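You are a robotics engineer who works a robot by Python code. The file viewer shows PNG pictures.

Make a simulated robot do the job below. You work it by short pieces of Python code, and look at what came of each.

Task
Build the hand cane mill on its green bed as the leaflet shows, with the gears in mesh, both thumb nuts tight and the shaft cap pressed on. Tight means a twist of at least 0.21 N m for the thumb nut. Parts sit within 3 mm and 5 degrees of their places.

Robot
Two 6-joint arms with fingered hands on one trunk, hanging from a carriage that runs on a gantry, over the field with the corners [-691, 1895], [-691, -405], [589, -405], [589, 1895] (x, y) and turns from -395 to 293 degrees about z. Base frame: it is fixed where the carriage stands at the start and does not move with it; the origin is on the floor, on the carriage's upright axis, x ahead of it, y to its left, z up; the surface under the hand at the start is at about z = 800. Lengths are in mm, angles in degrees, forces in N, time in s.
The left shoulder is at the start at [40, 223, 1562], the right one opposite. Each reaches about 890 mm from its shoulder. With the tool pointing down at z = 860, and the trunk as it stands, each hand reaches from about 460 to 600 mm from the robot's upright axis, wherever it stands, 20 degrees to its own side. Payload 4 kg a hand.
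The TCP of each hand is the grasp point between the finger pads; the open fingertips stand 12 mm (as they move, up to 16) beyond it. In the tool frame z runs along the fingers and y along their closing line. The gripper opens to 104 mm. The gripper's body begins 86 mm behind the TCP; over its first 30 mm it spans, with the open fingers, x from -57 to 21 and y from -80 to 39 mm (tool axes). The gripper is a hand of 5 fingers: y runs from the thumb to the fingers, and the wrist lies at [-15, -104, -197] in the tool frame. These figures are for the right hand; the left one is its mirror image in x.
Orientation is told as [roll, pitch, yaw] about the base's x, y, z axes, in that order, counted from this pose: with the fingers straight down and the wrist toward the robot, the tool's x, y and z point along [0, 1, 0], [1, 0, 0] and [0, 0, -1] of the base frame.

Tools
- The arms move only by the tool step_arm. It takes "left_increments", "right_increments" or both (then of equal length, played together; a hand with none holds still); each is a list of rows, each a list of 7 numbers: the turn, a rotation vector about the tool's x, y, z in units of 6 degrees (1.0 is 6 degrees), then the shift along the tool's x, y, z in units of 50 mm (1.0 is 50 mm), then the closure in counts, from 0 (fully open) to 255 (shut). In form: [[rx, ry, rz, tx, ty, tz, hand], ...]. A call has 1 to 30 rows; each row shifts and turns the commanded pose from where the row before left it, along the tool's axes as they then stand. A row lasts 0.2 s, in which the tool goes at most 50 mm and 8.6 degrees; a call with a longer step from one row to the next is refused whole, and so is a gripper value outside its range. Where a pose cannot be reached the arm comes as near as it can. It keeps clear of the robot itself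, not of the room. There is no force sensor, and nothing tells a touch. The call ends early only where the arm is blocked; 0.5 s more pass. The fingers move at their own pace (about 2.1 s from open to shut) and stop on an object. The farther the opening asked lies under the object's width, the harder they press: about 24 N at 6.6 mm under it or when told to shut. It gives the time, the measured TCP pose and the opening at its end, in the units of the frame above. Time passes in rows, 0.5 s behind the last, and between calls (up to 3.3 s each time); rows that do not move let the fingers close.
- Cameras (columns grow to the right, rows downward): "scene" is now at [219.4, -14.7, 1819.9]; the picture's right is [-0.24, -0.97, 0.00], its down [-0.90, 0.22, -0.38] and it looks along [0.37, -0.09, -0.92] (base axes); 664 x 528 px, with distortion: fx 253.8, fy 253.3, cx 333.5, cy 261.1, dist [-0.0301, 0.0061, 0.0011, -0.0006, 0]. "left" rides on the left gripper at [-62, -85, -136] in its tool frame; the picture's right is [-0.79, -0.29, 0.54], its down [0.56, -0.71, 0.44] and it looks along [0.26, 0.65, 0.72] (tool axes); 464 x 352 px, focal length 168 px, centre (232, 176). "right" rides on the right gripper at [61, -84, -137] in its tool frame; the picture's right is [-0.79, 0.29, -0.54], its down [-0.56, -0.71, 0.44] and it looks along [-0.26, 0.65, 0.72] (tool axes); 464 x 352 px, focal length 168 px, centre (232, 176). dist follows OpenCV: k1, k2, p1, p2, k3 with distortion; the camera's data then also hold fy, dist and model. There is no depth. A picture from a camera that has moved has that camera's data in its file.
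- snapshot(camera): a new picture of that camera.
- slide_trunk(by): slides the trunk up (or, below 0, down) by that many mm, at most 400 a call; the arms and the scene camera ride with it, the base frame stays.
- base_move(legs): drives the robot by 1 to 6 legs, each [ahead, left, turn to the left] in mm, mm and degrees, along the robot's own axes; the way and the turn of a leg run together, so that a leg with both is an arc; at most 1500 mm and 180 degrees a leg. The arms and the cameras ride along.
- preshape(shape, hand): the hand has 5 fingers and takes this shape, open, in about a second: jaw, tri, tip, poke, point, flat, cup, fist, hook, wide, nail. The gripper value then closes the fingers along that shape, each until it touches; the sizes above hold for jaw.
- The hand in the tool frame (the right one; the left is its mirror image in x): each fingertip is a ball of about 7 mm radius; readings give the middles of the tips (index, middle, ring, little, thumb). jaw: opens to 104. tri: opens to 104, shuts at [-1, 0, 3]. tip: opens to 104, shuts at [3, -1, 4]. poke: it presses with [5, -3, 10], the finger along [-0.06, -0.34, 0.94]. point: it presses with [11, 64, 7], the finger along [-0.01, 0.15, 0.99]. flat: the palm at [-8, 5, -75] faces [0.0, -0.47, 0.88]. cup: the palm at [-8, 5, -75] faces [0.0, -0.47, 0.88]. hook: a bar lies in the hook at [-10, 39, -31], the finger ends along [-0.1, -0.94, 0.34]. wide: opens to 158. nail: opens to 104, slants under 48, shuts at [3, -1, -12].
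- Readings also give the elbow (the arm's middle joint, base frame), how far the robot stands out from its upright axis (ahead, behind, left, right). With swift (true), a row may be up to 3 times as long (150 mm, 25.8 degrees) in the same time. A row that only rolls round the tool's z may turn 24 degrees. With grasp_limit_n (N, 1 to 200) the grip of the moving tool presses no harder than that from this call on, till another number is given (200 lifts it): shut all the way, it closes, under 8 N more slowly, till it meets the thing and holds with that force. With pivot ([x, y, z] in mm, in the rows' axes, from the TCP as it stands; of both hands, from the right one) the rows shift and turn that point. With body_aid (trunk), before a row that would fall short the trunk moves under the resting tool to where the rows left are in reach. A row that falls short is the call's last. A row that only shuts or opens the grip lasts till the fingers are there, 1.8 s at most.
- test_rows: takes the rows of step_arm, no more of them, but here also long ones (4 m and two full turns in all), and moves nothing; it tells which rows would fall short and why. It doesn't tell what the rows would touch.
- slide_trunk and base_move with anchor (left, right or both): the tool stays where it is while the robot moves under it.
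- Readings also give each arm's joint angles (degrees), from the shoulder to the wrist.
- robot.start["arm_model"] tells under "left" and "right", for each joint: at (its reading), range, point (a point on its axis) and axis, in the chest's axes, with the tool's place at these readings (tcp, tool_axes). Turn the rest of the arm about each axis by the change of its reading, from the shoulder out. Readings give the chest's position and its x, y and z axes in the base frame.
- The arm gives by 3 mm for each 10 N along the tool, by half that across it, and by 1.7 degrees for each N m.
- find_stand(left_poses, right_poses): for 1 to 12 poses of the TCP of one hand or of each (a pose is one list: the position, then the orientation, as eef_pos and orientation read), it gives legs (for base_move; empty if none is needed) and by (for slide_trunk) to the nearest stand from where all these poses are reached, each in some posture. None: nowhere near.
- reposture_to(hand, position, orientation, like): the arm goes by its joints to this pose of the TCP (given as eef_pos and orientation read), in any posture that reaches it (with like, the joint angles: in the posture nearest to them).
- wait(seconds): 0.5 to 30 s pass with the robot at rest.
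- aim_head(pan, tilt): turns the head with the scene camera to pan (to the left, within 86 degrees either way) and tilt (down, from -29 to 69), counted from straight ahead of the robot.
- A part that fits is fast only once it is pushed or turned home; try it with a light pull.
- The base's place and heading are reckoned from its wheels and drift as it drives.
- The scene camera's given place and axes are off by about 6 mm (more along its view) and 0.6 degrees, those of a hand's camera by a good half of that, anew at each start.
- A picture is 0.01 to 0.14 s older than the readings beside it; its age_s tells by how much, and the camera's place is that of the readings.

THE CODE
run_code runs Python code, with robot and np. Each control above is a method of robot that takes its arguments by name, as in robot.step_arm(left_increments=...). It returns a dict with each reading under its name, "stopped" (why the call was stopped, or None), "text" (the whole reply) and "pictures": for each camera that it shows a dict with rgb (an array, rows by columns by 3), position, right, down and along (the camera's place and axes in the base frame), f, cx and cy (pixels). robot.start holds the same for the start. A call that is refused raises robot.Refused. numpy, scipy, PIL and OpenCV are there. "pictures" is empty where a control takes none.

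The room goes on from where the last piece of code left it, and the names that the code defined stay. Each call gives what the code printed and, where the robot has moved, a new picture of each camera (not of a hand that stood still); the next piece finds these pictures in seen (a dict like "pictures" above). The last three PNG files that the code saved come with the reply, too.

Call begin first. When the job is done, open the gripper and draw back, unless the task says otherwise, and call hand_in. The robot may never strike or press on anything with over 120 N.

Request:
begin()

```text
The code runs in /workdir/runs/start0.
clock: 0.0
left_eef_pos: [611.3, 121.2, 981.0]
left_orientation: [0.0, 0.1, 0.0]
left_width: 103.5
left_shape: jaw
left_fingertips: [[-10.9, 57.8, 2.8], [10.7, 59.2, 3.5], [32.4, 58.5, 0.2], [55.3, 55.5, -18.4], [-0.2, -58.4, 1.1]]
left_joint angles: [24.8, -15.1, 0.0, 49.7, -23.6, -39.5, 15.4]
left_elbow: [206.3, 132.8, 1272.8]
right_eef_pos: [473.0, -405.5, 1100.0]
right_orientation: [0.0, 0.0, 0.0]
right_width: 103.3
right_shape: jaw
right_fingertips: [[11.2, 58.0, 2.6], [-9.7, 59.8, 4.0], [-31.0, 59.6, 0.2], [-54.7, 54.0, -18.8], [0.4, -59.1, 1.8]]
right_joint angles: [-3.2, 28.3, 0.0, 106.3, 23.7, -64.5, 8.5]
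right_elbow: [52.1, -387.3, 1258.7]
trunk travel left (down, up): [-735.0, 65.0]
robot x, y, heading: [-1.4, 3.9, -0.1]
stands out: [687.0, 94.0, 291.0, 468.0]
chest position: [0.1, -0.3, 1562.3]
chest axes: [[1.0, 0.0, 0.0], [0.0, 1.0, 0.0], [0.0, 0.0, 1.0]]
head pan, tilt: [-13.9, 67.5]
at 0 s; pictures: scene, right, left
```

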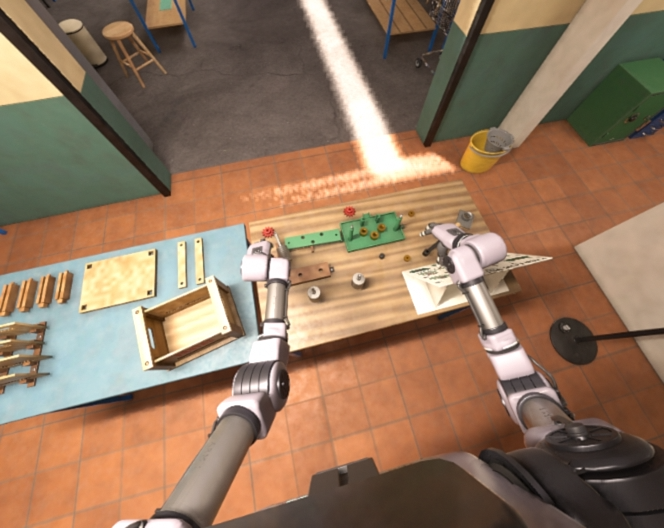

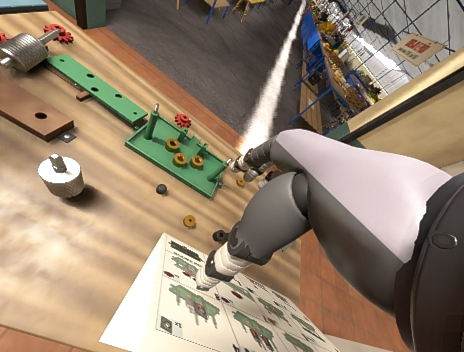

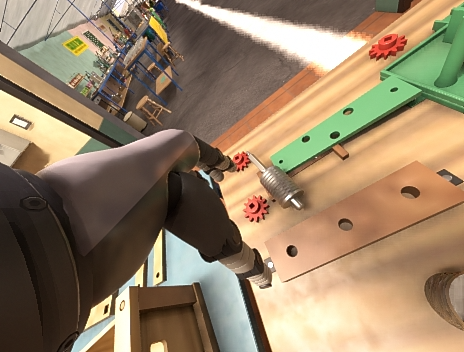

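```python
import numpy as np, cv2
from PIL import Image
s=robot.start
print(s.keys())
for k,v in s.items():
    if k not in('pictures','text'): print(k,v)
for c,p in s['pictures'].items():
    print(c,{k:(v if k!='rgb' else v.shape) for k,v in p.items()})
im=Image.fromarray(s['pictures']['scene']['rgb']).crop((230,170,570,360)).resize((1360,760),Image.LANCZOS); im.save('a.png')
Image.fromarray(s['pictures']['right']['rgb']).resize((1392,1056),Image.LANCZOS).save('b.png')
Image.fromarray(s['pictures']['left']['rgb']).resize((1392,1056),Image.LANCZOS).save('c.png')
```

```text
dict_keys(['stopped', 'text', 'clock', 'left_eef_pos', 'left_orientation', 'left_width', 'left_shape', 'left_fingertips', 'left_joint angles', 'left_elbow', 'right_eef_pos', 'right_orientation', 'right_width', 'right_shape', 'right_fingertips', 'right_joint angles', 'right_elbow', 'trunk travel left (down, up)', 'robot x, y, heading', 'stands out', 'chest position', 'chest axes', 'head pan, tilt', 'pictures', 'arm_model'])
stopped None
clock 0.0
left_eef_pos [611.3, 121.2, 981.0]
left_orientation [0.0, 0.1, 0.0]
left_width 103.5
left_shape jaw
left_fingertips [[-10.9, 57.8, 2.8], [10.7, 59.2, 3.5], [32.4, 58.5, 0.2], [55.3, 55.5, -18.4], [-0.2, -58.4, 1.1]]
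left_joint angles [24.8, -15.1, 0.0, 49.7, -23.6, -39.5, 15.4]
left_elbow [206.3, 132.8, 1272.8]
right_eef_pos [473.0, -405.5, 1100.0]
right_orientation [0.0, 0.0, 0.0]
right_width 103.3
right_shape jaw
right_fingertips [[11.2, 58.0, 2.6], [-9.7, 59.8, 4.0], [-31.0, 59.6, 0.2], [-54.7, 54.0, -18.8], [0.4, -59.1, 1.8]]
right_joint angles [-3.2, 28.3, 0.0, 106.3, 23.7, -64.5, 8.5]
right_elbow [52.1, -387.3, 1258.7]
trunk travel left (down, up) [-735.0, 65.0]
robot x, y, heading [-1.4, 3.9, -0.1]
stands out [687.0, 94.0, 291.0, 468.0]
chest position [0.1, -0.3, 1562.3]
chest axes [[1.0, 0.0, 0.0], [0.0, 1.0, 0.0], [0.0, 0.0, 1.0]]
head pan, tilt [-13.9, 67.5]
arm_model {'left': {'at': [24.8, -15.08, 0.0, 49.67, -23.59, -39.49, 15.37], 'range': [[-66.0, 170.0], [-23.0, 147.0], [0.0, 0.0], [2.0, 144.0], [-164.0, 164.0], [-115.0, 115.0], [-172.0, 172.0]], 'point': [[40.0, 152.4, 0.0], [40.0, 223.0, 0.0], [81.8, 196.1, -90.5], [206.9, 133.5, -288.9], [292.7, 110.8, -341.8], [506.4, 135.8, -383.8], [539.5, 135.8, -427.7]], 'axis': [[0.0, -1.0, 0.0], [0.9078, 0.0, 0.4195], [0.0, 0.0, 0.0], [-0.1091, -0.9656, 0.2361], [-0.9542, 0.1683, 0.2474], [-0.2115, -0.9642, -0.1597], [-0.6018, -0.0003, 0.7986]], 'slides': [False, False, False, False, False, False, False], 'tcp': [610.8, 120.9, -581.0], 'tool_axes': [[-0.0002, 1.0, 0.0002], [1.0, 0.0002, 0.0], [0.0, 0.0002, -1.0]]}, 'right': {'at': [-3.18, 28.31, 0.0, 106.3, 23.66, -64.51, 8.48], 'range': [[-66.0, 170.0], [-23.0, 147.0], [0.0, 0.0], [2.0, 144.0], [-164.0, 164.0], [-115.0, 115.0], [-172.0, 172.0]], 'point': [[40.0, -152.3, 0.0], [40.0, -223.0, 0.0], [35.0, -271.9, -90.7], [53.4, -386.2, -304.2], [156.6, -386.8, -311.1], [368.1, -420.7, -264.8], [401.2, -420.7, -308.8]], 'axis': [[0.0, -1.0, 0.0], [-0.9985, 0.0, 0.0554], [0.0,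 0.0, 0.0], [0.0263, -0.8804, 0.4734], [0.972, 0.1331, 0.1936], [0.1178, -0.9891, 0.0888], [0.6019, -0.0001, -0.7986]], 'slides': [False, False, False, False, False, False, False], 'tcp': [472.5, -405.7, -462.1], 'tool_axes': [[0.0, 1.0, -0.0001], [1.0, 0.0, 0.0001], [0.0001, -0.0001, -1.0]]}}
scene {'position': array([ 219.4,  -14.7, 1819.9]), 'right': array([-0.2405, -0.9707,  0.    ]), 'down': array([-0.8966,  0.2221, -0.383 ]), 'along': array([ 0.3718, -0.0921, -0.9237]), 'f': 253.8, 'cx': 333.5, 'cy': 261.1, 'fy': 253.3, 'dist': array([-0.0301,  0.0061,  0.0011, -0.0006,  0.    ]), 'model': 'radial', 'age_s': 0.107, 'rgb': (528, 664, 3)}
right {'position': array([ 388.8, -344.7, 1236.2]), 'right': array([ 0.2877, -0.7888,  0.5432]), 'down': array([-0.7072, -0.5574, -0.4349]), 'along': array([ 0.6458, -0.259 , -0.7182]), 'f': 167.8, 'cx': 232.0, 'cy': 176.0, 'age_s': 0.109, 'rgb': (352, 464, 3)}
left {'position': array([ 524. ,   59.1, 1118.8]), 'right': array([-0.2892, -0.7884, -0.5429]), 'down': array([-0.7045,  0.5593, -0.4368]), 'along': array([ 0.6481,  0.2562, -0.7173]), 'f': 167.8, 'cx': 232.0, 'cy': 176.0, 'age_s': 0.121, 'rgb': (352, 464, 3)}
at 0 s; pictures: a.png, b.png, c.png
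```

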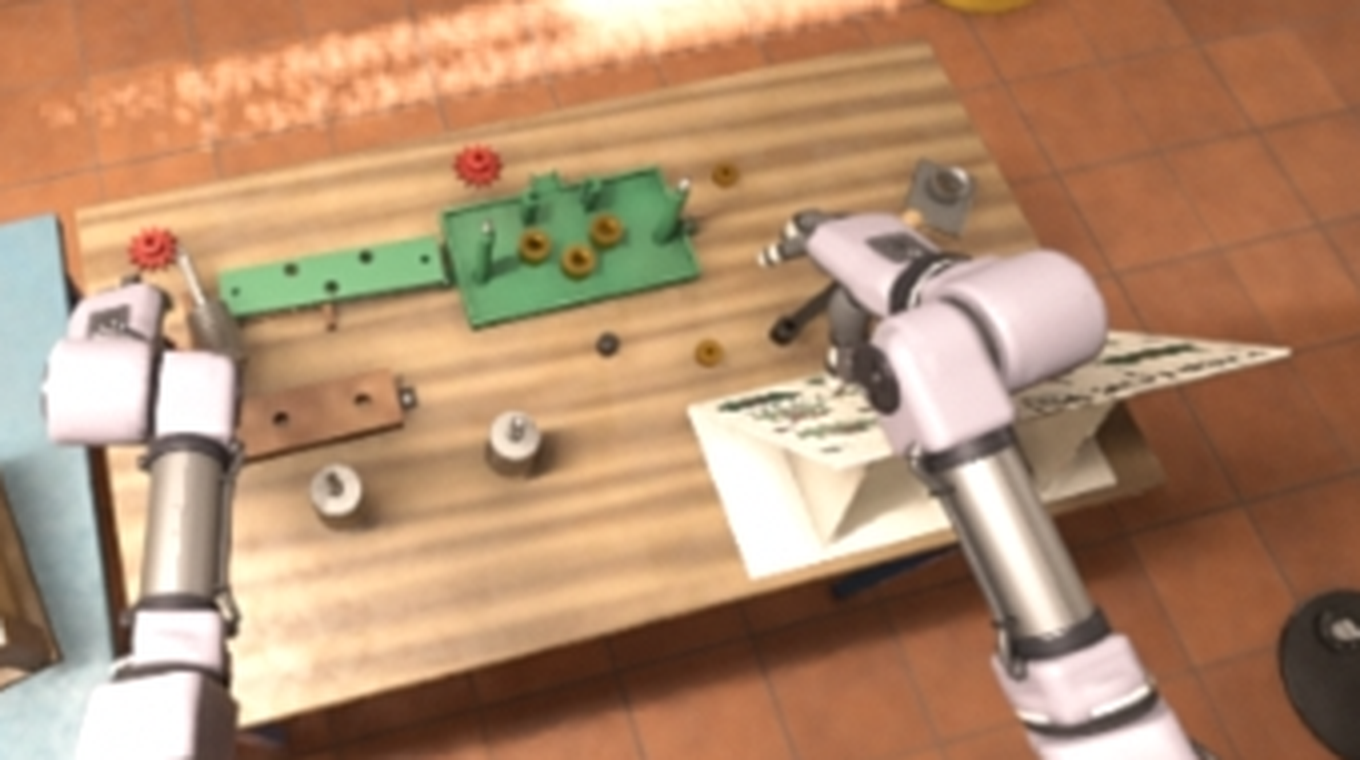

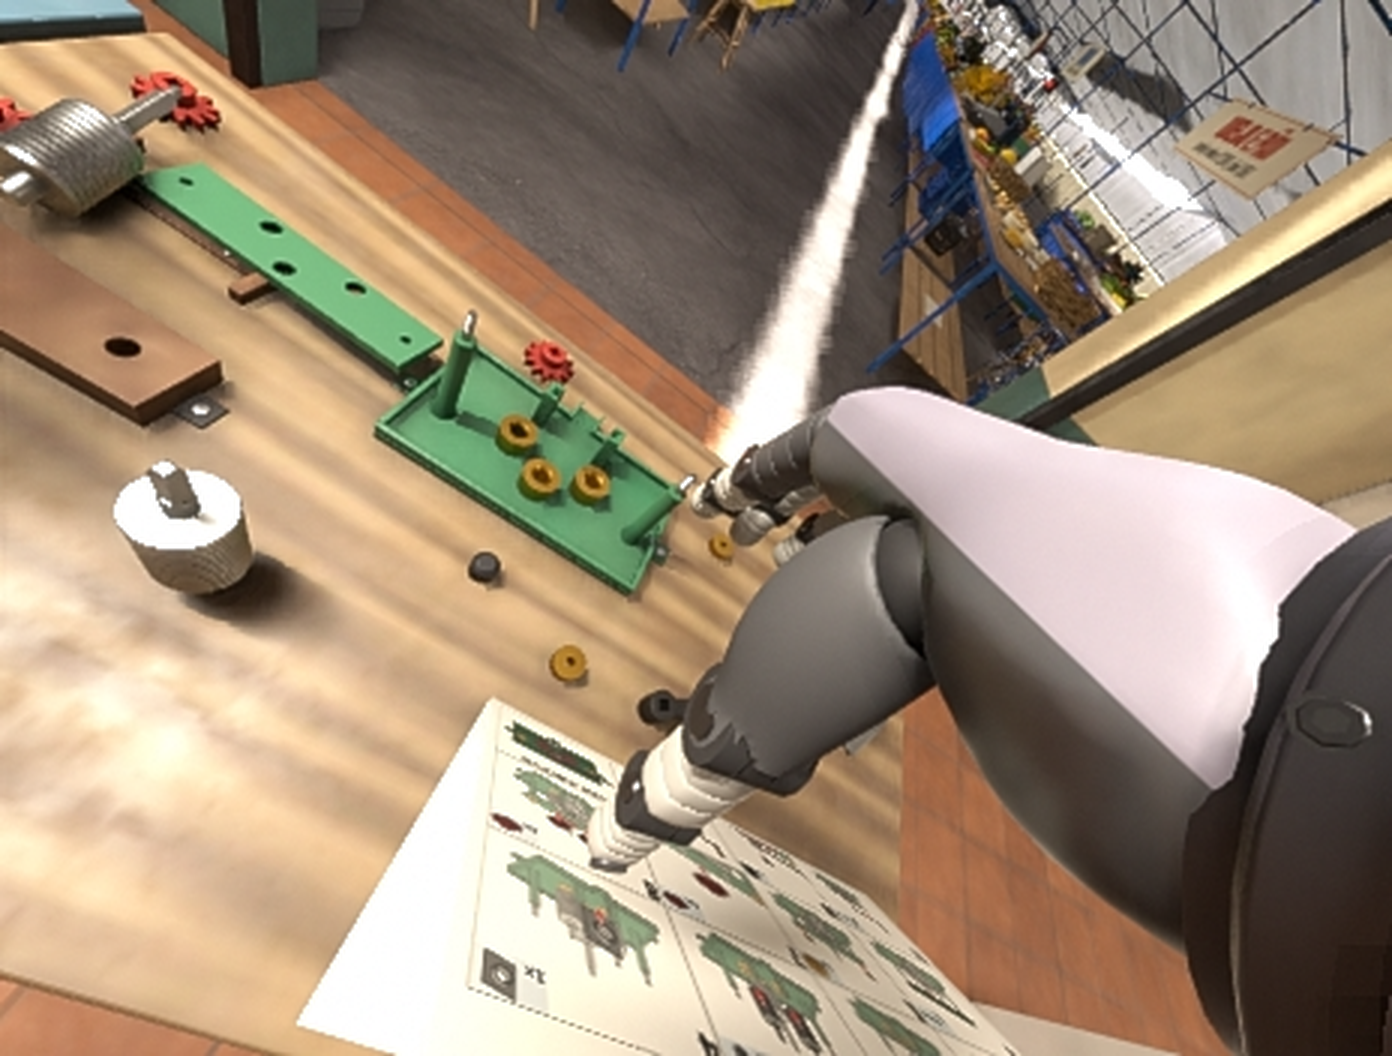

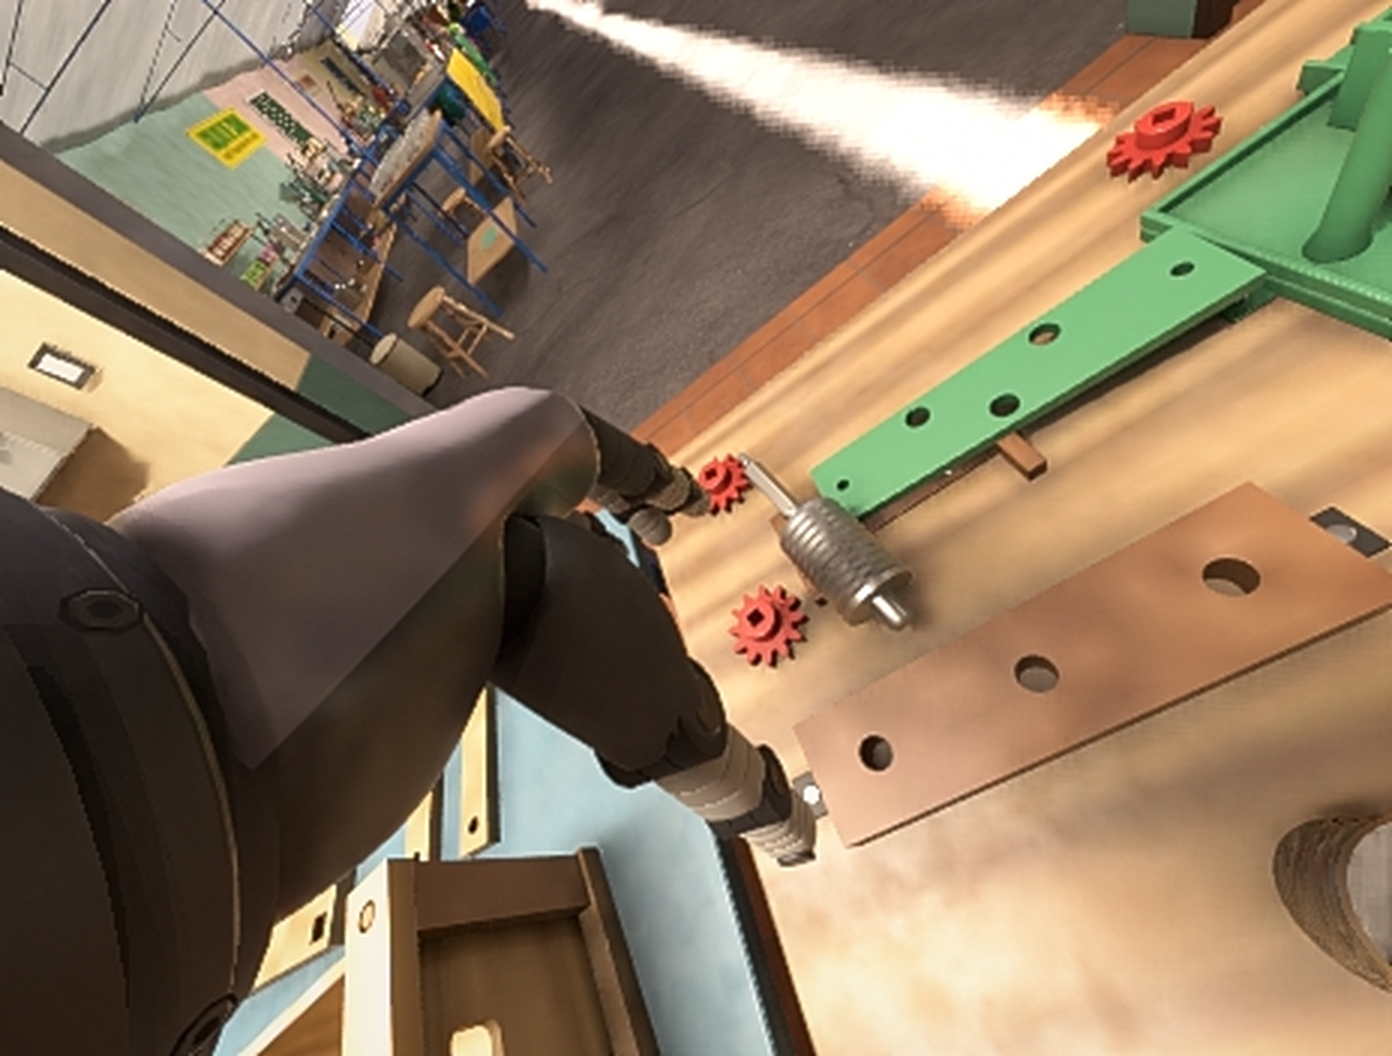

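```python
import time
lib=r'''
import numpy as np, cv2
from PIL import Image, ImageDraw
from scipy.spatial.transform import Rotation as Rot
np.set_printoptions(precision=2,suppress=True,linewidth=160)
R0=np.array([[0,1,0],[1,0,0],[0,0,-1.]]).T
def rpy2R(o): return Rot.from_euler('xyz',o,degrees=True).as_matrix()@R0
def R2rpy(R): return Rot.from_matrix(R@R0.T).as_euler('xyz',degrees=True)
def rv(v): return Rot.from_rotvec(np.radians(np.array(v,float))).as_matrix()
def Rz(a): return rv([0,0,a])
def unit(v):
    v=np.array(v,float); return v/np.linalg.norm(v)
def camK(c): 
    return np.array([[c['f'],0,c['cx']],[0,c.get('fy',c['f']),c['cy']],[0,0,1.]]), np.array(c.get('dist',np.zeros(5)),float)
def camR(c):
    M=np.array([c['right'],c['down'],c['along']]).T
    U,S,Vt=np.linalg.svd(M); return U@Vt
def proj(c,P):
    P=np.array(P,float); sh=P.shape; P=P.reshape(-1,3)
    q=(P-c['position'])@camR(c)
    K,d=camK(c)
    x=q[:,0]/q[:,2]; y=q[:,1]/q[:,2]; r2=x*x+y*y
    k=1+d[0]*r2+d[1]*r2**2+d[4]*r2**3
    xd=x*k+2*d[2]*x*y+d[3]*(r2+2*x*x); yd=y*k+d[2]*(r2+2*y*y)+2*d[3]*x*y
    return np.stack([K[0,0]*xd+K[0,2],K[1,1]*yd+K[1,2]],1).reshape(sh[:-1]+(2,))
def ray(c,uv):
    K,d=camK(c)
    p=cv2.undistortPoints(np.array(uv,float).reshape(1,1,2),K,d).ravel()
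    return unit(camR(c)@np.array([p[0],p[1],1]))
def bp(c,uv,z):
    r=ray(c,uv); return c['position']+r*(z-c['position'][2])/r[2]
def tri(obs):
    A=np.zeros((3,3)); b=np.zeros(3)
    for c,uv in obs:
        r=ray(c,uv); M=np.eye(3)-np.outer(r,r); A+=M; b+=M@c['position']
    P=np.linalg.solve(A,b)
    return P,[np.round(np.linalg.norm(proj(c,P)-uv),1) for c,uv in obs]
def planeview(c,O,ex,ey,w,h,s=2):
    # picture of the plane O+u*ex+v*ey, u in [0,w], v in [0,h] mm; s px/mm
    u,v=np.meshgrid((np.arange(int(w*s))+.5)/s,(np.arange(int(h*s))+.5)/s)
    P=np.array(O,float)+u[...,None]*np.array(ex)+v[...,None]*np.array(ey)
    m=proj(c,P).astype(np.float32)
    m[((P-c['position'])@c['along'])<=5]=-100
    return cv2.remap(c['rgb'],m[...,0]+PXOFF,m[...,1]+PXOFF,cv2.INTER_CUBIC)
PXOFF=0.0
def top(c,x0,x1,y0,y1,z,s=4,grid=10,name=None):
    # top view: up=+x, left=+y
    im=Image.fromarray(planeview(c,[x1,y1,z],[0,-1,0],[-1,0,0],y1-y0,x1-x0,s))
    if grid:
        d=ImageDraw.Draw(im,'RGBA')
        for x in range(int(np.ceil(x0/grid))*grid,int(x1)+1,grid):
            d.line([(0,(x1-x)*s),(im.width,(x1-x)*s)],fill=(0,255,255,50)); d.text((1,(x1-x)*s-10),str(x),fill=(0,0,255,255))
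        for y in range(int(np.ceil(y0/grid))*grid,int(y1)+1,grid):
            d.line([((y1-y)*s,0),((y1-y)*s,im.height)],fill=(0,255,255,50)); d.text(((y1-y)*s+1,1),str(y),fill=(0,0,255,255))
    if name: im.save(name)
    return im
def zoom(c,box=None,s=3,name='z.png',grid=0,pts=None,gamma=1):
    a=c['rgb']
    if gamma!=1: a=(255*(a/255.)**gamma).astype(np.uint8)
    im=Image.fromarray(a)
    if box is None: box=(0,0,im.width,im.height)
    box=tuple(int(round(b)) for b in box)
    im=im.crop(box); im=im.resize((im.width*s,im.height*s),Image.BICUBIC)
    d=ImageDraw.Draw(im,'RGBA')
    if grid:
        for u in range(int(np.ceil(box[0]/grid))*grid,box[2],grid):
            X=(u-box[0]+.5)*s; d.line([(X,0),(X,im.height)],fill=(0,255,255,60)); d.text((X+1,1),str(u),fill=(0,0,255,255))
        for v in range(int(np.ceil(box[1]/grid))*grid,box[3],grid):
            Y=(v-box[1]+.5)*s; d.line([(0,Y),(im.width,Y)],fill=(0,255,255,60)); d.text((1,Y-10),str(v),fill=(0,0,255,255))
    if pts is not None:
        for u,v in proj(c,np.array(pts,float).reshape(-1,3)):
            X=(u-box[0]+.5)*s;Y=(v-box[1]+.5)*s; d.ellipse([X-1.5,Y-1.5,X+1.5,Y+1.5],fill=(255,0,255,255))
    if name: im.save(name)
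    return im
def hcat(ims,name):
    W=sum(i.width for i in ims); H=max(i.height for i in ims); o=Image.new('RGB',(W,H)); x=0
    for i in ims: o.paste(i,(x,0)); x+=i.width
    o.save(name); return o
'''
open('lib1.py','w').write(lib); exec(lib)
S0=robot.start['pictures']
sc=S0['scene']
def a2(u,v): return (230+u/4-.5,170+v/4-.5)
def b2(u,v): return (u/3-.5,v/3-.5)
for n,uv in dict(tFL=(78,212),tFR=(930,45),tNR=(1165,485),lfBL=(690,410),lfNL=(752,575),gear1=(478,165),gear2=(153,248),nut1=(725,175),nut2=(709,352),cap=(607,343),rolA=(515,455),rolB=(338,503),bed1=(443,213),bed2=(660,168),bed3=(698,277),bed4=(475,326),crank=(783,330),plate=(940,195)).items():
    print(n,bp(sc,a2(*uv),800))
print(tri([(sc,a2(478,165)),(S0['right'],b2(548,358)),(S0['left'],b2(1165,130))]))
print(tri([(sc,a2(709,352)),(S0['right'],b2(568,662))]))
print(tri([(sc,a2(690,410)),(S0['right'],b2(493,700))]))
print(tri([(sc,a2(516,418)),(S0['right'],b2(163,468))]))
print(tri([(sc,a2(362,400)),(S0['right'],b2(122,347)),(S0['left'],b2(1231,577))]))
top(sc,250,800,-700,250,800,1.5,50,'a.png')
```

```text
tFL [914.34 219.01 800.  ]
tFR [ 903.03 -856.53  800.  ]
tNR [ 309.21 -850.29  800.  ]
lfBL [ 510.24 -389.16  800.  ]
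lfNL [ 327.77 -389.94  800.  ]
gear1 [ 864.08 -250.3   800.  ]
gear2 [845.3  140.65 800.  ]
nut1 [ 780.93 -531.45  800.  ]
nut2 [ 569.32 -432.65  800.  ]
cap [ 606.53 -327.01  800.  ]
rolA [ 506.98 -193.04  800.  ]
rolB [501.07  -1.7  800.  ]
bed1 [ 810.02 -193.35  800.  ]
bed2 [ 808.53 -459.45  800.  ]
bed3 [ 659.8  -452.89  800.  ]
bed4 [ 661.26 -191.41  800.  ]
crank [ 574.68 -522.14  800.  ]
plate [ 694.63 -770.68  800.  ]
(array([ 844.87, -249.39,  822.48]), [np.float64(1.4), np.float64(0.8), np.float64(3.0)])
(array([ 575.09, -441.98,  774.33]), [np.float64(0.7), np.float64(1.1)])
(array([ 514.94, -398.84,  773.49]), [np.float64(0.6), np.float64(1.2)])
(array([ 501.22, -181.75,  924.51]), [np.float64(1.3), np.float64(3.8)])
(array([587.41, -52.7 , 831.77]), [np.float64(1.6), np.float64(1.5), np.float64(4.8)])
at 0 s; pictures: a.png
```

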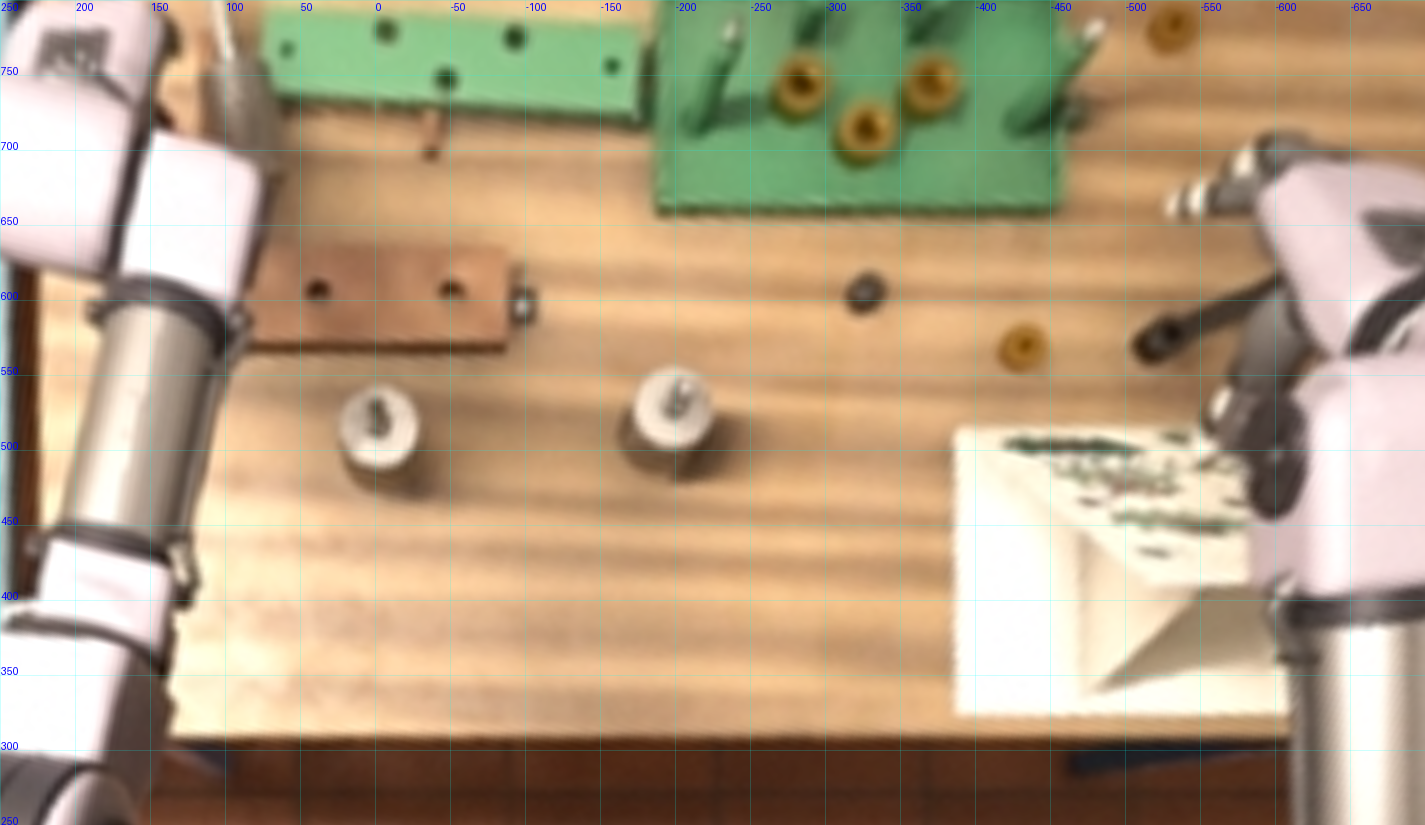

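```python
lib=r'''
ST={'r':robot.start,'grip':{'left':0,'right':0}}
def upd(r):
    ST['r']=r
    if r.get('stopped'): print('STOPPED:',r['stopped'])
    return r
def pose(h):
    r=ST['r']; return np.array(r[h+'_eef_pos'],float), rpy2R(r[h+'_orientation'])
def show(h=None):
    r=ST['r']
    for k in ([h] if h else ['left','right']):
        print(k,r[k+'_eef_pos'],r[k+'_orientation'],'w',r[k+'_width'],r[k+'_shape'],'q',r[k+'_joint angles'],'elb',r[k+'_elbow'])
    if not h: print('base',r['robot x, y, heading'],'chest',r['chest position'],'t',r['clock'])
def rows_between(p0,Ra,p1,Rb,g,step=40,astep=7,n=None):
    d=np.array(p1,float)-p0; w=Rot.from_matrix(Ra.T@Rb).as_rotvec()
    if n is None: n=max(1,int(np.ceil(max(np.linalg.norm(d)/step,np.degrees(np.linalg.norm(w))/astep)-1e-6)))
    rows=[];R=Ra
    for i in range(n):
        rows.append([float(x) for x in np.degrees(w)/n/6]+[float(x) for x in R.T@d/n/50]+[float(g)])
        R=R@Rot.from_rotvec(w/n).as_matrix()
    return rows
def play(h,rows,**kw):
    r=None
    for i in range(0,len(rows),30):
        r=upd(robot.step_arm(**{h+'_increments':rows[i:i+30]},**kw))
        ST['grip'][h]=rows[i:i+30][-1][6]
        if r['stopped']: break
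    return r
def asR(o,h):
    if o is None: return pose(h)[1]
    o=np.array(o,float); return o if o.shape==(3,3) else rpy2R(o)
def test(h,p,o=None):
    p0,Ra=pose(h); rows=rows_between(p0,Ra,p,asR(o,h),ST['grip'][h],45,8)
    if len(rows)>30: rows=rows_between(p0,Ra,p,asR(o,h),ST['grip'][h],n=30)
    return robot.test_rows(**{h+'_increments':rows})
def go(h,p=None,o=None,g=None,step=40,astep=7,**kw):
    p0,Ra=pose(h)
    if p is None: p=p0
    if g is None: g=ST['grip'][h]
    return play(h,rows_between(p0,Ra,p,asR(o,h),g,step,astep),**kw)
def rel(h,d,g=None,step=40,**kw):
    p0,Ra=pose(h); return go(h,p0+np.array(d,float),None,g,step,**kw)
def grip(h,g,n=1,**kw):
    return play(h,[[0,0,0,0,0,0,float(g)]]*n,**kw)
def snap(c):
    r=robot.snapshot(camera=c); return r['pictures'][c]
'''
open('lib2.py','w').write(lib); exec(lib)
print(test('right',[473,-405,1230])['text'])
r=rel('right',[0,0,130]); print(r['text']); 
r=rel('left',[-50,0,200]); show()
```

```text
every row is in reach
right fingertips at the last pose, as now bent (base frame): [[531.0, -394.0, 1227.0], [532.0, -415.0, 1226.0], [532.0, -436.0, 1230.0], [528.0, -460.0, 1248.0], [414.0, -405.0, 1228.0]]
clock: 1.3
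left_eef_pos: [611.2, 121.3, 980.9]
left_orientation: [0.0, 0.1, 0.0]
left_width: 103.5
left_shape: jaw
left_fingertips: [[-10.9, 57.8, 2.8], [10.7, 59.2, 3.5], [32.4, 58.5, 0.2], [55.3, 55.5, -18.4], [-0.2, -58.4, 1.1]]
left_joint angles: [24.8, -15.1, 0.0, 49.7, -23.6, -39.5, 15.4]
left_elbow: [207.1, 134.5, 1274.3]
right_eef_pos: [472.3, -405.0, 1230.7]
right_orientation: [0.0, 0.0, 0.0]
right_width: 103.7
right_shape: jaw
right_fingertips: [[11.2, 58.0, 2.6], [-9.7, 59.8, 4.0], [-31.0, 59.6, 0.2], [-54.7, 54.0, -18.8], [0.4, -59.1, 1.8]]
right_joint angles: [0.7, 42.4, 0.0, 122.0, 33.6, -79.3, 21.4]
right_elbow: [75.6, -454.7, 1306.6]
right joints allow a turn about the tool's z of: [90.0, -90.0]
trunk travel left (down, up): [-735.0, 65.0]
robot x, y, heading: [-1.4, 3.9, -0.1]
stands out: [687.0, 94.0, 291.0, 534.0]
chest position: [0.1, -0.2, 1562.2]
chest axes: [[1.0, 0.0, -0.0001], [0.0, 1.0, 0.0001], [0.0001, -0.0001, 1.0]]
head pan, tilt: [-13.9, 67.5]
left [611.0, 121.1, 982.0] [0.0, 0.1, 0.0] w 103.5 jaw q [24.7, -15.1, 0.0, 50.0, -23.5, -39.7, 15.2] elb [204.8, 134.3, 1271.4]
right [472.6, -405.3, 1230.5] [0.0, 0.0, 0.0] w 103.7 jaw q [0.7, 42.4, 0.0, 122.0, 33.6, -79.2, 21.3] elb [75.6, -454.7, 1306.6]
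base [-1.4, 3.9, -0.1] chest [0.1, -0.3, 1562.3] t 1.7
at 2 s; pictures: scene, right
```

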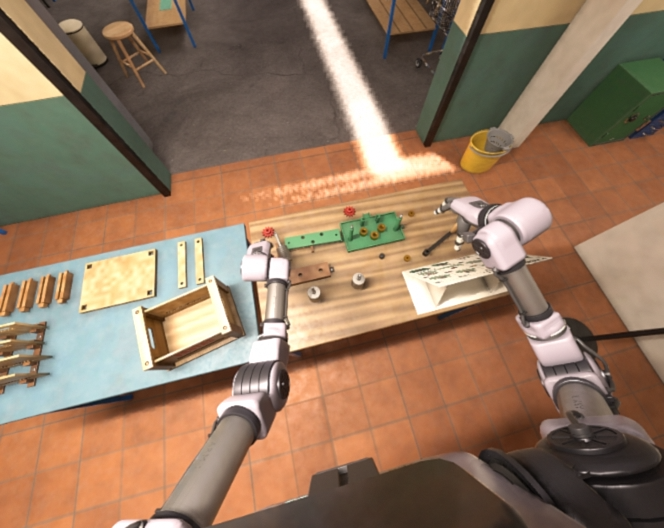

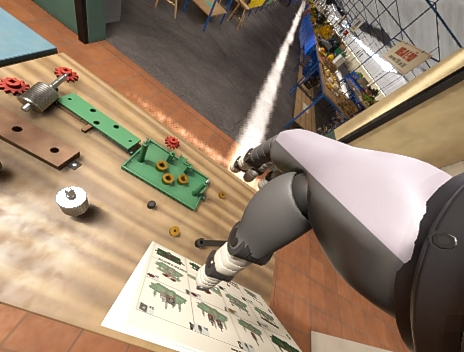

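```python
print(r['text'][:900]); print(test('left',[560,121,1180])['text']); print(test('left',[560,250,1100])['text'])
```

```text
clock: 1.7
left_eef_pos: [611.0, 121.1, 982.0]
left_orientation: [0.0, 0.1, 0.0]
left_width: 103.5
left_shape: jaw
left_fingertips: [[-10.9, 57.8, 2.8], [10.7, 59.2, 3.5], [32.4, 58.5, 0.2], [55.3, 55.5, -18.4], [-0.2, -58.4, 1.1]]
left_joint angles: [24.7, -15.1, 0.0, 50.0, -23.5, -39.7, 15.2]
left_elbow: [204.8, 134.3, 1271.4]
left hand out of reach, approached as far as the arm can: row 1 (row 1: the arm would meet the robot's body; short by 33.0 mm and 0.0 degrees)
right_eef_pos: [472.6, -405.3, 1230.5]
right_orientation: [0.0, 0.0, 0.0]
right_width: 103.7
right_shape: jaw
right_fingertips: [[11.2, 58.0, 2.6], [-9.7, 59.8, 4.0], [-31.0, 59.6, 0.2], [-54.7, 54.0, -18.8], [0.4, -59.1, 1.8]]
right_joint angles: [0.7, 42.4, 0.0, 122.0, 33.6, -79.2, 21.3]
right_elbow: [75.6, -454.7, 1306.6]
left joints allow a turn about the tool's z of: [60.0, 0.0]
trunk travel left (down, up): [-735.0, 
left hand would fall short: row 1, 2, 3, 4, 5 (row 1: the arm would meet the robot's body; short by 41.0 mm and 0.0 degrees; no clear posture reaches the last pose from here; it does with the tool turned by [11.0, 11.0, 0.0] degrees about the base axes; with body_aid the robot looks for a place from which the rows are in reach)
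left fingertips at the last pose, as now bent (base frame): [[617.0, 110.0, 1178.0], [618.0, 131.0, 1177.0], [618.0, 152.0, 1181.0], [614.0, 176.0, 1199.0], [500.0, 121.0, 1179.0]]
left hand would fall short: row 1, 2, 3, 4, 5 (row 1: the arm would meet the robot's body; short by 35.0 mm and 0.0 degrees; another posture of the arm reaches the last pose; with body_aid the robot looks for a place from which the rows are in reach)
left fingertips at the last pose, as now bent (base frame): [[617.0, 239.0, 1098.0], [618.0, 260.0, 1097.0], [618.0, 281.0, 1101.0], [614.0, 305.0, 1119.0], [500.0, 250.0, 1099.0]]
at 2 s; pictures: scene
```

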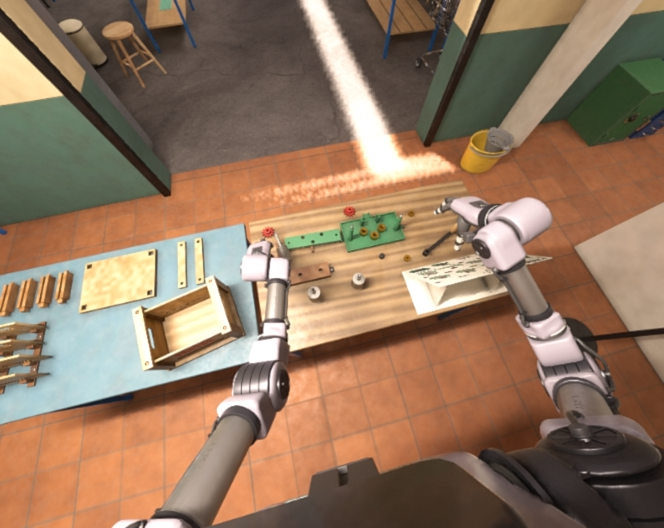

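```python
lib=r'''
from scipy.optimize import least_squares
AM=robot.start['arm_model']
JI=[0,1,3,4,5,6]
def fk(h,q):
    m=AM[h]; R=np.eye(3); t=np.zeros(3); pts=[]
    for i in range(7):
        p=np.array(m['point'][i]); pts.append(R@p+t)
        if i==2: continue
        a=unit(m['axis'][i]); Ri=rv(a*(q[i]-m['at'][i]))
        t=t+R@(p-Ri@p); R=R@Ri
    T=np.array(m['tool_axes']).T
    return R@np.array(m['tcp'])+t, R@T, np.array(pts)
def chest():
    r=ST['r']; return np.array(r['chest position']), np.array(r['chest axes']).T
def ik(h,p,R,q0=None,ch=None):
    c,C=ch if ch is not None else chest()
    pl=C.T@(np.array(p)-c); Rl=C.T@R
    if q0 is None: q0=ST['r'][h+'_joint angles']
    rg=np.array(AM[h]['range'])[JI]
    def full(x):
        q=np.zeros(7); q[JI]=x; return q
    def f(x):
        P,RR,_=fk(h,full(x)); return np.r_[P-pl,200*Rot.from_matrix(Rl.T@RR).as_rotvec()]
    x0=np.clip(np.array(q0,float)[JI],rg[:,0]+.01,rg[:,1]-.01)
    s=least_squares(f,x0,bounds=(rg[:,0],rg[:,1]),max_nfev=60)
    return full(s.x),np.linalg.norm(s.fun)
CAM={'right':(np.array([61,-84,-137.]),np.array([[-0.79,0.29,-0.54],[-0.56,-0.71,0.44],[-0.26,0.65,0.72]]).T),
     'left':(np.array([-62,-85,-136.]),np.array([[-0.79,-0.29,0.54],[0.56,-0.71,0.44],[0.26,0.65,0.72]]).T)}
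def fakecam(h,p,R):
    t,M=CAM[h]; W=R@M
    return dict(position=np.array(p)+R@t,right=W[:,0],down=W[:,1],along=W[:,2],f=167.8,cx=232.,cy=176.)
'''
open('lib3.py','w').write(lib); exec(lib)
print(fk('right',ST['r']['right_joint angles'])[0]+chest()[0])
for p in ([611,221,982],[611,300,1000],[560,350,1150]):
    print(ik('left',p,R0))
print(test('left',[611,300,1000])['text'])
```

```text
[ 472.87 -405.4  1230.4 ]
(array([ 23.51,  -5.21,   0.  ,  56.29,  -7.44, -43.  ,   4.24]), np.float64(2.588187780356835e-13))
(array([ 23.37,   3.27,   0.  ,  60.96,   4.33, -47.41,  -2.16]), np.float64(6.104433272438705e-13))
(array([ 15.58,  14.01,   0.  ,  98.31,  13.4 , -76.67,   2.06]), np.float64(2.553440298065227e-13))
every row is in reach
left fingertips at the last pose, as now bent (base frame): [[668.0, 289.0, 998.0], [669.0, 310.0, 997.0], [669.0, 331.0, 1001.0], [665.0, 355.0, 1019.0], [551.0, 300.0, 999.0]]
at 2 s; pictures: scene
```

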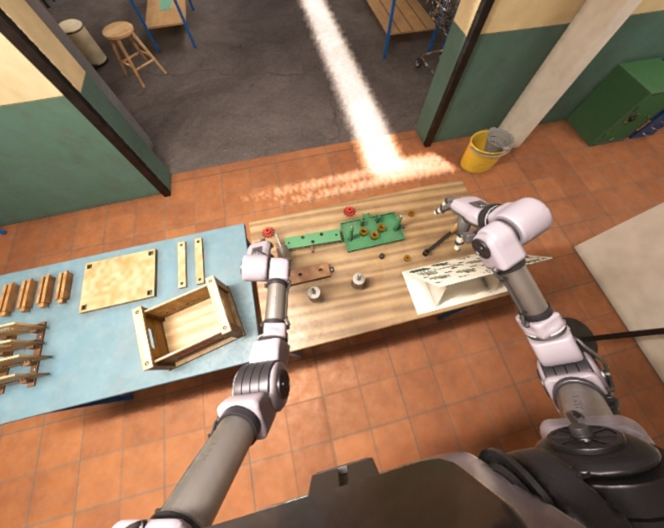

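```python
print(test('left',[611,175,1000])['text'][:200])
go('left',[611,175,1000]); 
print(test('left',[600,240,1150])['text'][:200])
go('left',[600,240,1150]); go('left',[520,400,1230]); show()
```

```text
every row is in reach
left fingertips at the last pose, as now bent (base frame): [[668.0, 164.0, 998.0], [669.0, 185.0, 997.0], [669.0, 206.0, 1001.0], [665.0, 230.0, 1019.0], [551.0, 175.0, 999.0]]
every row is in reach
left fingertips at the last pose, as now bent (base frame): [[657.0, 230.0, 1147.0], [658.0, 251.0, 1146.0], [658.0, 272.0, 1150.0], [654.0, 296.0, 1168.0], [540.0, 241.0, 1148.0
left [517.4, 398.8, 1229.9] [0.0, 0.1, 0.0] w 103.7 jaw q [11.9, 31.1, 0.0, 113.1, 28.0, -85.1, 11.7] elb [130.3, 401.6, 1281.2]
right [473.7, -405.9, 1230.7] [0.0, 0.0, 0.0] w 103.7 jaw q [0.7, 42.5, 0.0, 121.9, 33.7, -79.2, 21.3] elb [75.6, -454.7, 1306.6]
base [-1.4, 3.8, -0.1] chest [0.1, -0.3, 1562.3] t 5.6
at 6 s; pictures: scene, left
```

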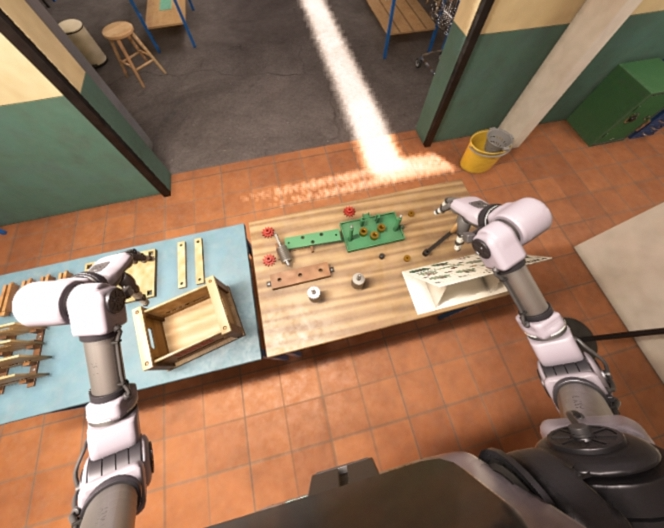

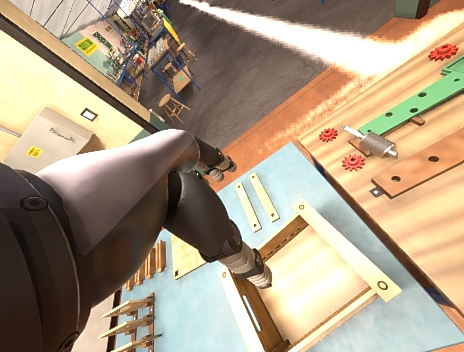

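```python
best=[]
tgt=np.array([0,0,1150.])
p=np.array([520,400,1230.])
for yaw in (-60,-75,-90,-110):
  for roll in (0,-20,20):
    for pitch in (0,-20,-40,-60):
        R=rpy2R([roll,pitch,yaw]); c=fakecam('left',p,R); uv=proj(c,tgt)
        if (tgt-c['position'])@c['along']>0 and 240<uv[0]<440 and 30<uv[1]<320:
            q,e=ik('left',p,R); print([roll,pitch,yaw],uv,q,round(e,1))
```

```text
[0, -40, -90] [431.59  59.85] [  46.49   37.22    0.     39.36  100.1  -115.    -95.12] 10.8
[-20, 0, -90] [364.14  40.91] [  38.78   31.73    0.     71.07   71.25 -115.    -69.69] 52.0
[-20, -20, -90] [362.13  92.01] [  41.86   34.56    0.     58.54   86.45 -115.    -75.  ] 49.2
[-20, -40, -90] [372.67 132.71] [  42.73   36.55    0.     47.78  100.95 -115.    -79.99] 61.8
[-20, -60, -90] [395.83 169.71] [  40.74   37.81    0.     40.73  116.89 -115.    -82.17] 83.9
[0, -20, -110] [311.85  63.22] [  37.33   36.49    0.     67.55   89.25 -115.    -93.64] 48.4
[0, -40, -110] [339.54 110.12] [  39.18   37.74    0.     55.09  102.9  -115.    -93.51] 67.5
[0, -60, -110] [375.18 152.6 ] [  38.75   38.36    0.     45.41  117.56 -115.    -90.45] 90.9
[-20, 0, -110] [285.    50.54] [  33.56   33.13    0.     79.65   72.52 -115.    -82.55] 94.3
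[-20, -20, -110] [292.18 106.34] [  35.63   35.82    0.     70.2    88.45 -115.    -81.71] 102.8
[-20, -40, -110] [305.34 150.67] [  36.62   37.23    0.     60.93  102.77 -115.    -80.68] 119.4
[-20, -60, -110] [325.6 192.3] [  36.19   37.82    0.     52.42  117.92 -115.    -77.78] 140.1
[20, -40, -110] [375.67  46.06] [  42.15   38.55    0.     45.48  105.47 -115.   -108.22] 20.9
[20, -60, -110] [439.99  85.62] [  41.4    38.91    0.     35.57  119.51 -115.   -104.07] 46.8
at 6 s; pictures: none, as the robot has not moved
```

```python
rng=np.random.default_rng(0)
q0=np.array(ST['r']['left_joint angles']); c0,C0=chest()
res=[]
for i in range(20000):
    q=q0+rng.uniform(-1,1,7)*np.array([30,20,0,30,70,40,90])
    if q[5]<-105 or q[3]>135: continue
    P,R,pts=fk('left',q); P=P+c0
    if P[2]<1120 or P[1]<150 or np.hypot(P[0],P[1])<400: continue
    c=fakecam('left',P,R); uv=proj(c,tgt)
    if (tgt-c['position'])@c['along']>0 and 290<uv[0]<430 and 50<uv[1]<300:
        res.append((np.abs(q-q0).sum(),q,P,R2rpy(R),uv))
res.sort(key=lambda a:a[0])
for a in res[:8]: print(a)
```

```text
(np.float64(97.32024264305392), array([  11.38,   28.69,    0.  ,  115.57,   91.67, -103.95,    2.3 ]), array([ 369.66,  191.04, 1248.29]), array([-46.1 ,   1.52, -53.92]), array([423.12, 234.6 ]))
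(np.float64(115.59328013658052), array([   2.89,   37.02,    0.  ,  126.36,   81.83, -104.55,   25.82]), array([ 327.23,  233.54, 1229.7 ]), array([-42.31,  24.97, -36.44]), array([427.24, 245.76]))
(np.float64(118.35686405284758), array([   7.2 ,   41.23,    0.  ,  108.05,   96.49, -103.28,   23.51]), array([ 349.05,  269.18, 1225.13]), array([-59.54,  27.85, -39.53]), array([371.71, 253.34]))
(np.float64(118.56334022328667), array([  10.91,   46.04,    0.  ,  104.44,   89.52, -102.56,   26.7 ]), array([ 385.36,  328.12, 1229.02]), array([-48.53,  33.13, -25.48]), array([422.54, 280.5 ]))
(np.float64(130.73478865543242), array([  9.3 ,  50.72,   0.  , 126.26,  94.55, -92.39,  33.22]), array([ 366.57,  248.83, 1304.71]), array([-43.6 ,  20.  , -30.15]), array([411.8 , 284.67]))
(np.float64(132.52652169792404), array([ -4.73,  47.44,   0.  , 110.  ,  93.74, -98.95,  28.57]), array([ 292.02,  300.87, 1175.62]), array([-59.25,  41.58, -33.29]), array([381.43, 242.15]))
(np.float64(132.59028529669638), array([  5.12,  46.91,   0.  , 126.68,  97.36, -88.67,  35.2 ]), array([ 350.26,  212.25, 1293.57]), array([-53.71,  19.58, -32.4 ]), array([370.73, 297.8 ]))
(np.float64(133.8113487507402), array([  -1.1 ,   43.79,    0.  ,  116.32,   86.85, -103.2 ,  -16.26]), array([ 305.82,  308.61, 1175.14]), array([-34.81,  13.35, -61.71]), array([414.8 , 101.56]))
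at 6 s; pictures: none, as the robot has not moved
```

```python
print(test('left',[385,290,1230],[-55,25,-38])['text'][:200])
go('left',[385,290,1230],[-55,25,-38]); show()
```

```text
every row is in reach
left fingertips at the last pose, as now bent (base frame): [[425.0, 249.0, 1212.0], [427.0, 262.0, 1195.0], [431.0, 278.0, 1182.0], [443.0, 305.0, 1175.0], [343.0, 322.0, 1253.0
left [386.8, 290.5, 1229.9] [-54.9, 24.9, -38.0] w 103.7 jaw q [13.7, 39.3, 0.0, 102.0, 92.5, -106.1, 18.3] elb [131.0, 439.1, 1311.2]
right [473.8, -405.7, 1230.8] [0.0, 0.0, 0.0] w 103.7 jaw q [0.7, 42.4, 0.0, 121.9, 33.6, -79.2, 21.3] elb [75.6, -454.7, 1306.6]
base [-1.4, 3.9, -0.1] chest [0.1, -0.2, 1562.3] t 8.1
at 8 s; pictures: scene, left
```

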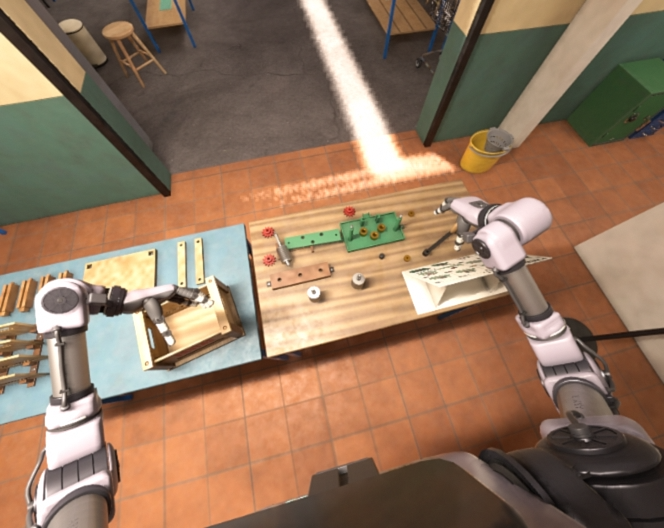

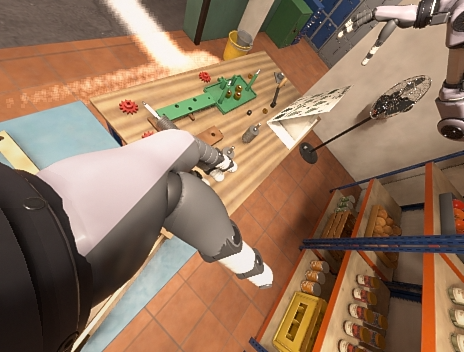

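```python
c=seen['left']; L1=c; SC1=seen['scene']
for z in range(900,1500,50): print(z,proj(c,[0,0,z]),proj(c,[90,0,z]))
zoom(c,None,3,'a.png')
zoom(c,(100,40,360,190),6,'b.png')
```

```text
900 [312.7  253.57] [296.81 234.84]
950 [324.9  254.21] [307.87 234.1 ]
1000 [339.05 254.96] [320.69 233.24]
1050 [355.64 255.83] [335.73 232.24]
1100 [375.37 256.87] [353.64 231.04]
1150 [399.24 258.12] [375.3  229.59]
1200 [428.67 259.67] [402.04 227.79]
1250 [465.89 261.63] [435.88 225.53]
1300 [514.46 264.18] [480.08 222.57]
1350 [580.49 267.65] [540.27 218.53]
1400 [675.46 272.65] [627.02 212.72]
1450 [823.75 280.44] [762.92 203.62]
at 8 s; pictures: a.png, b.png
```

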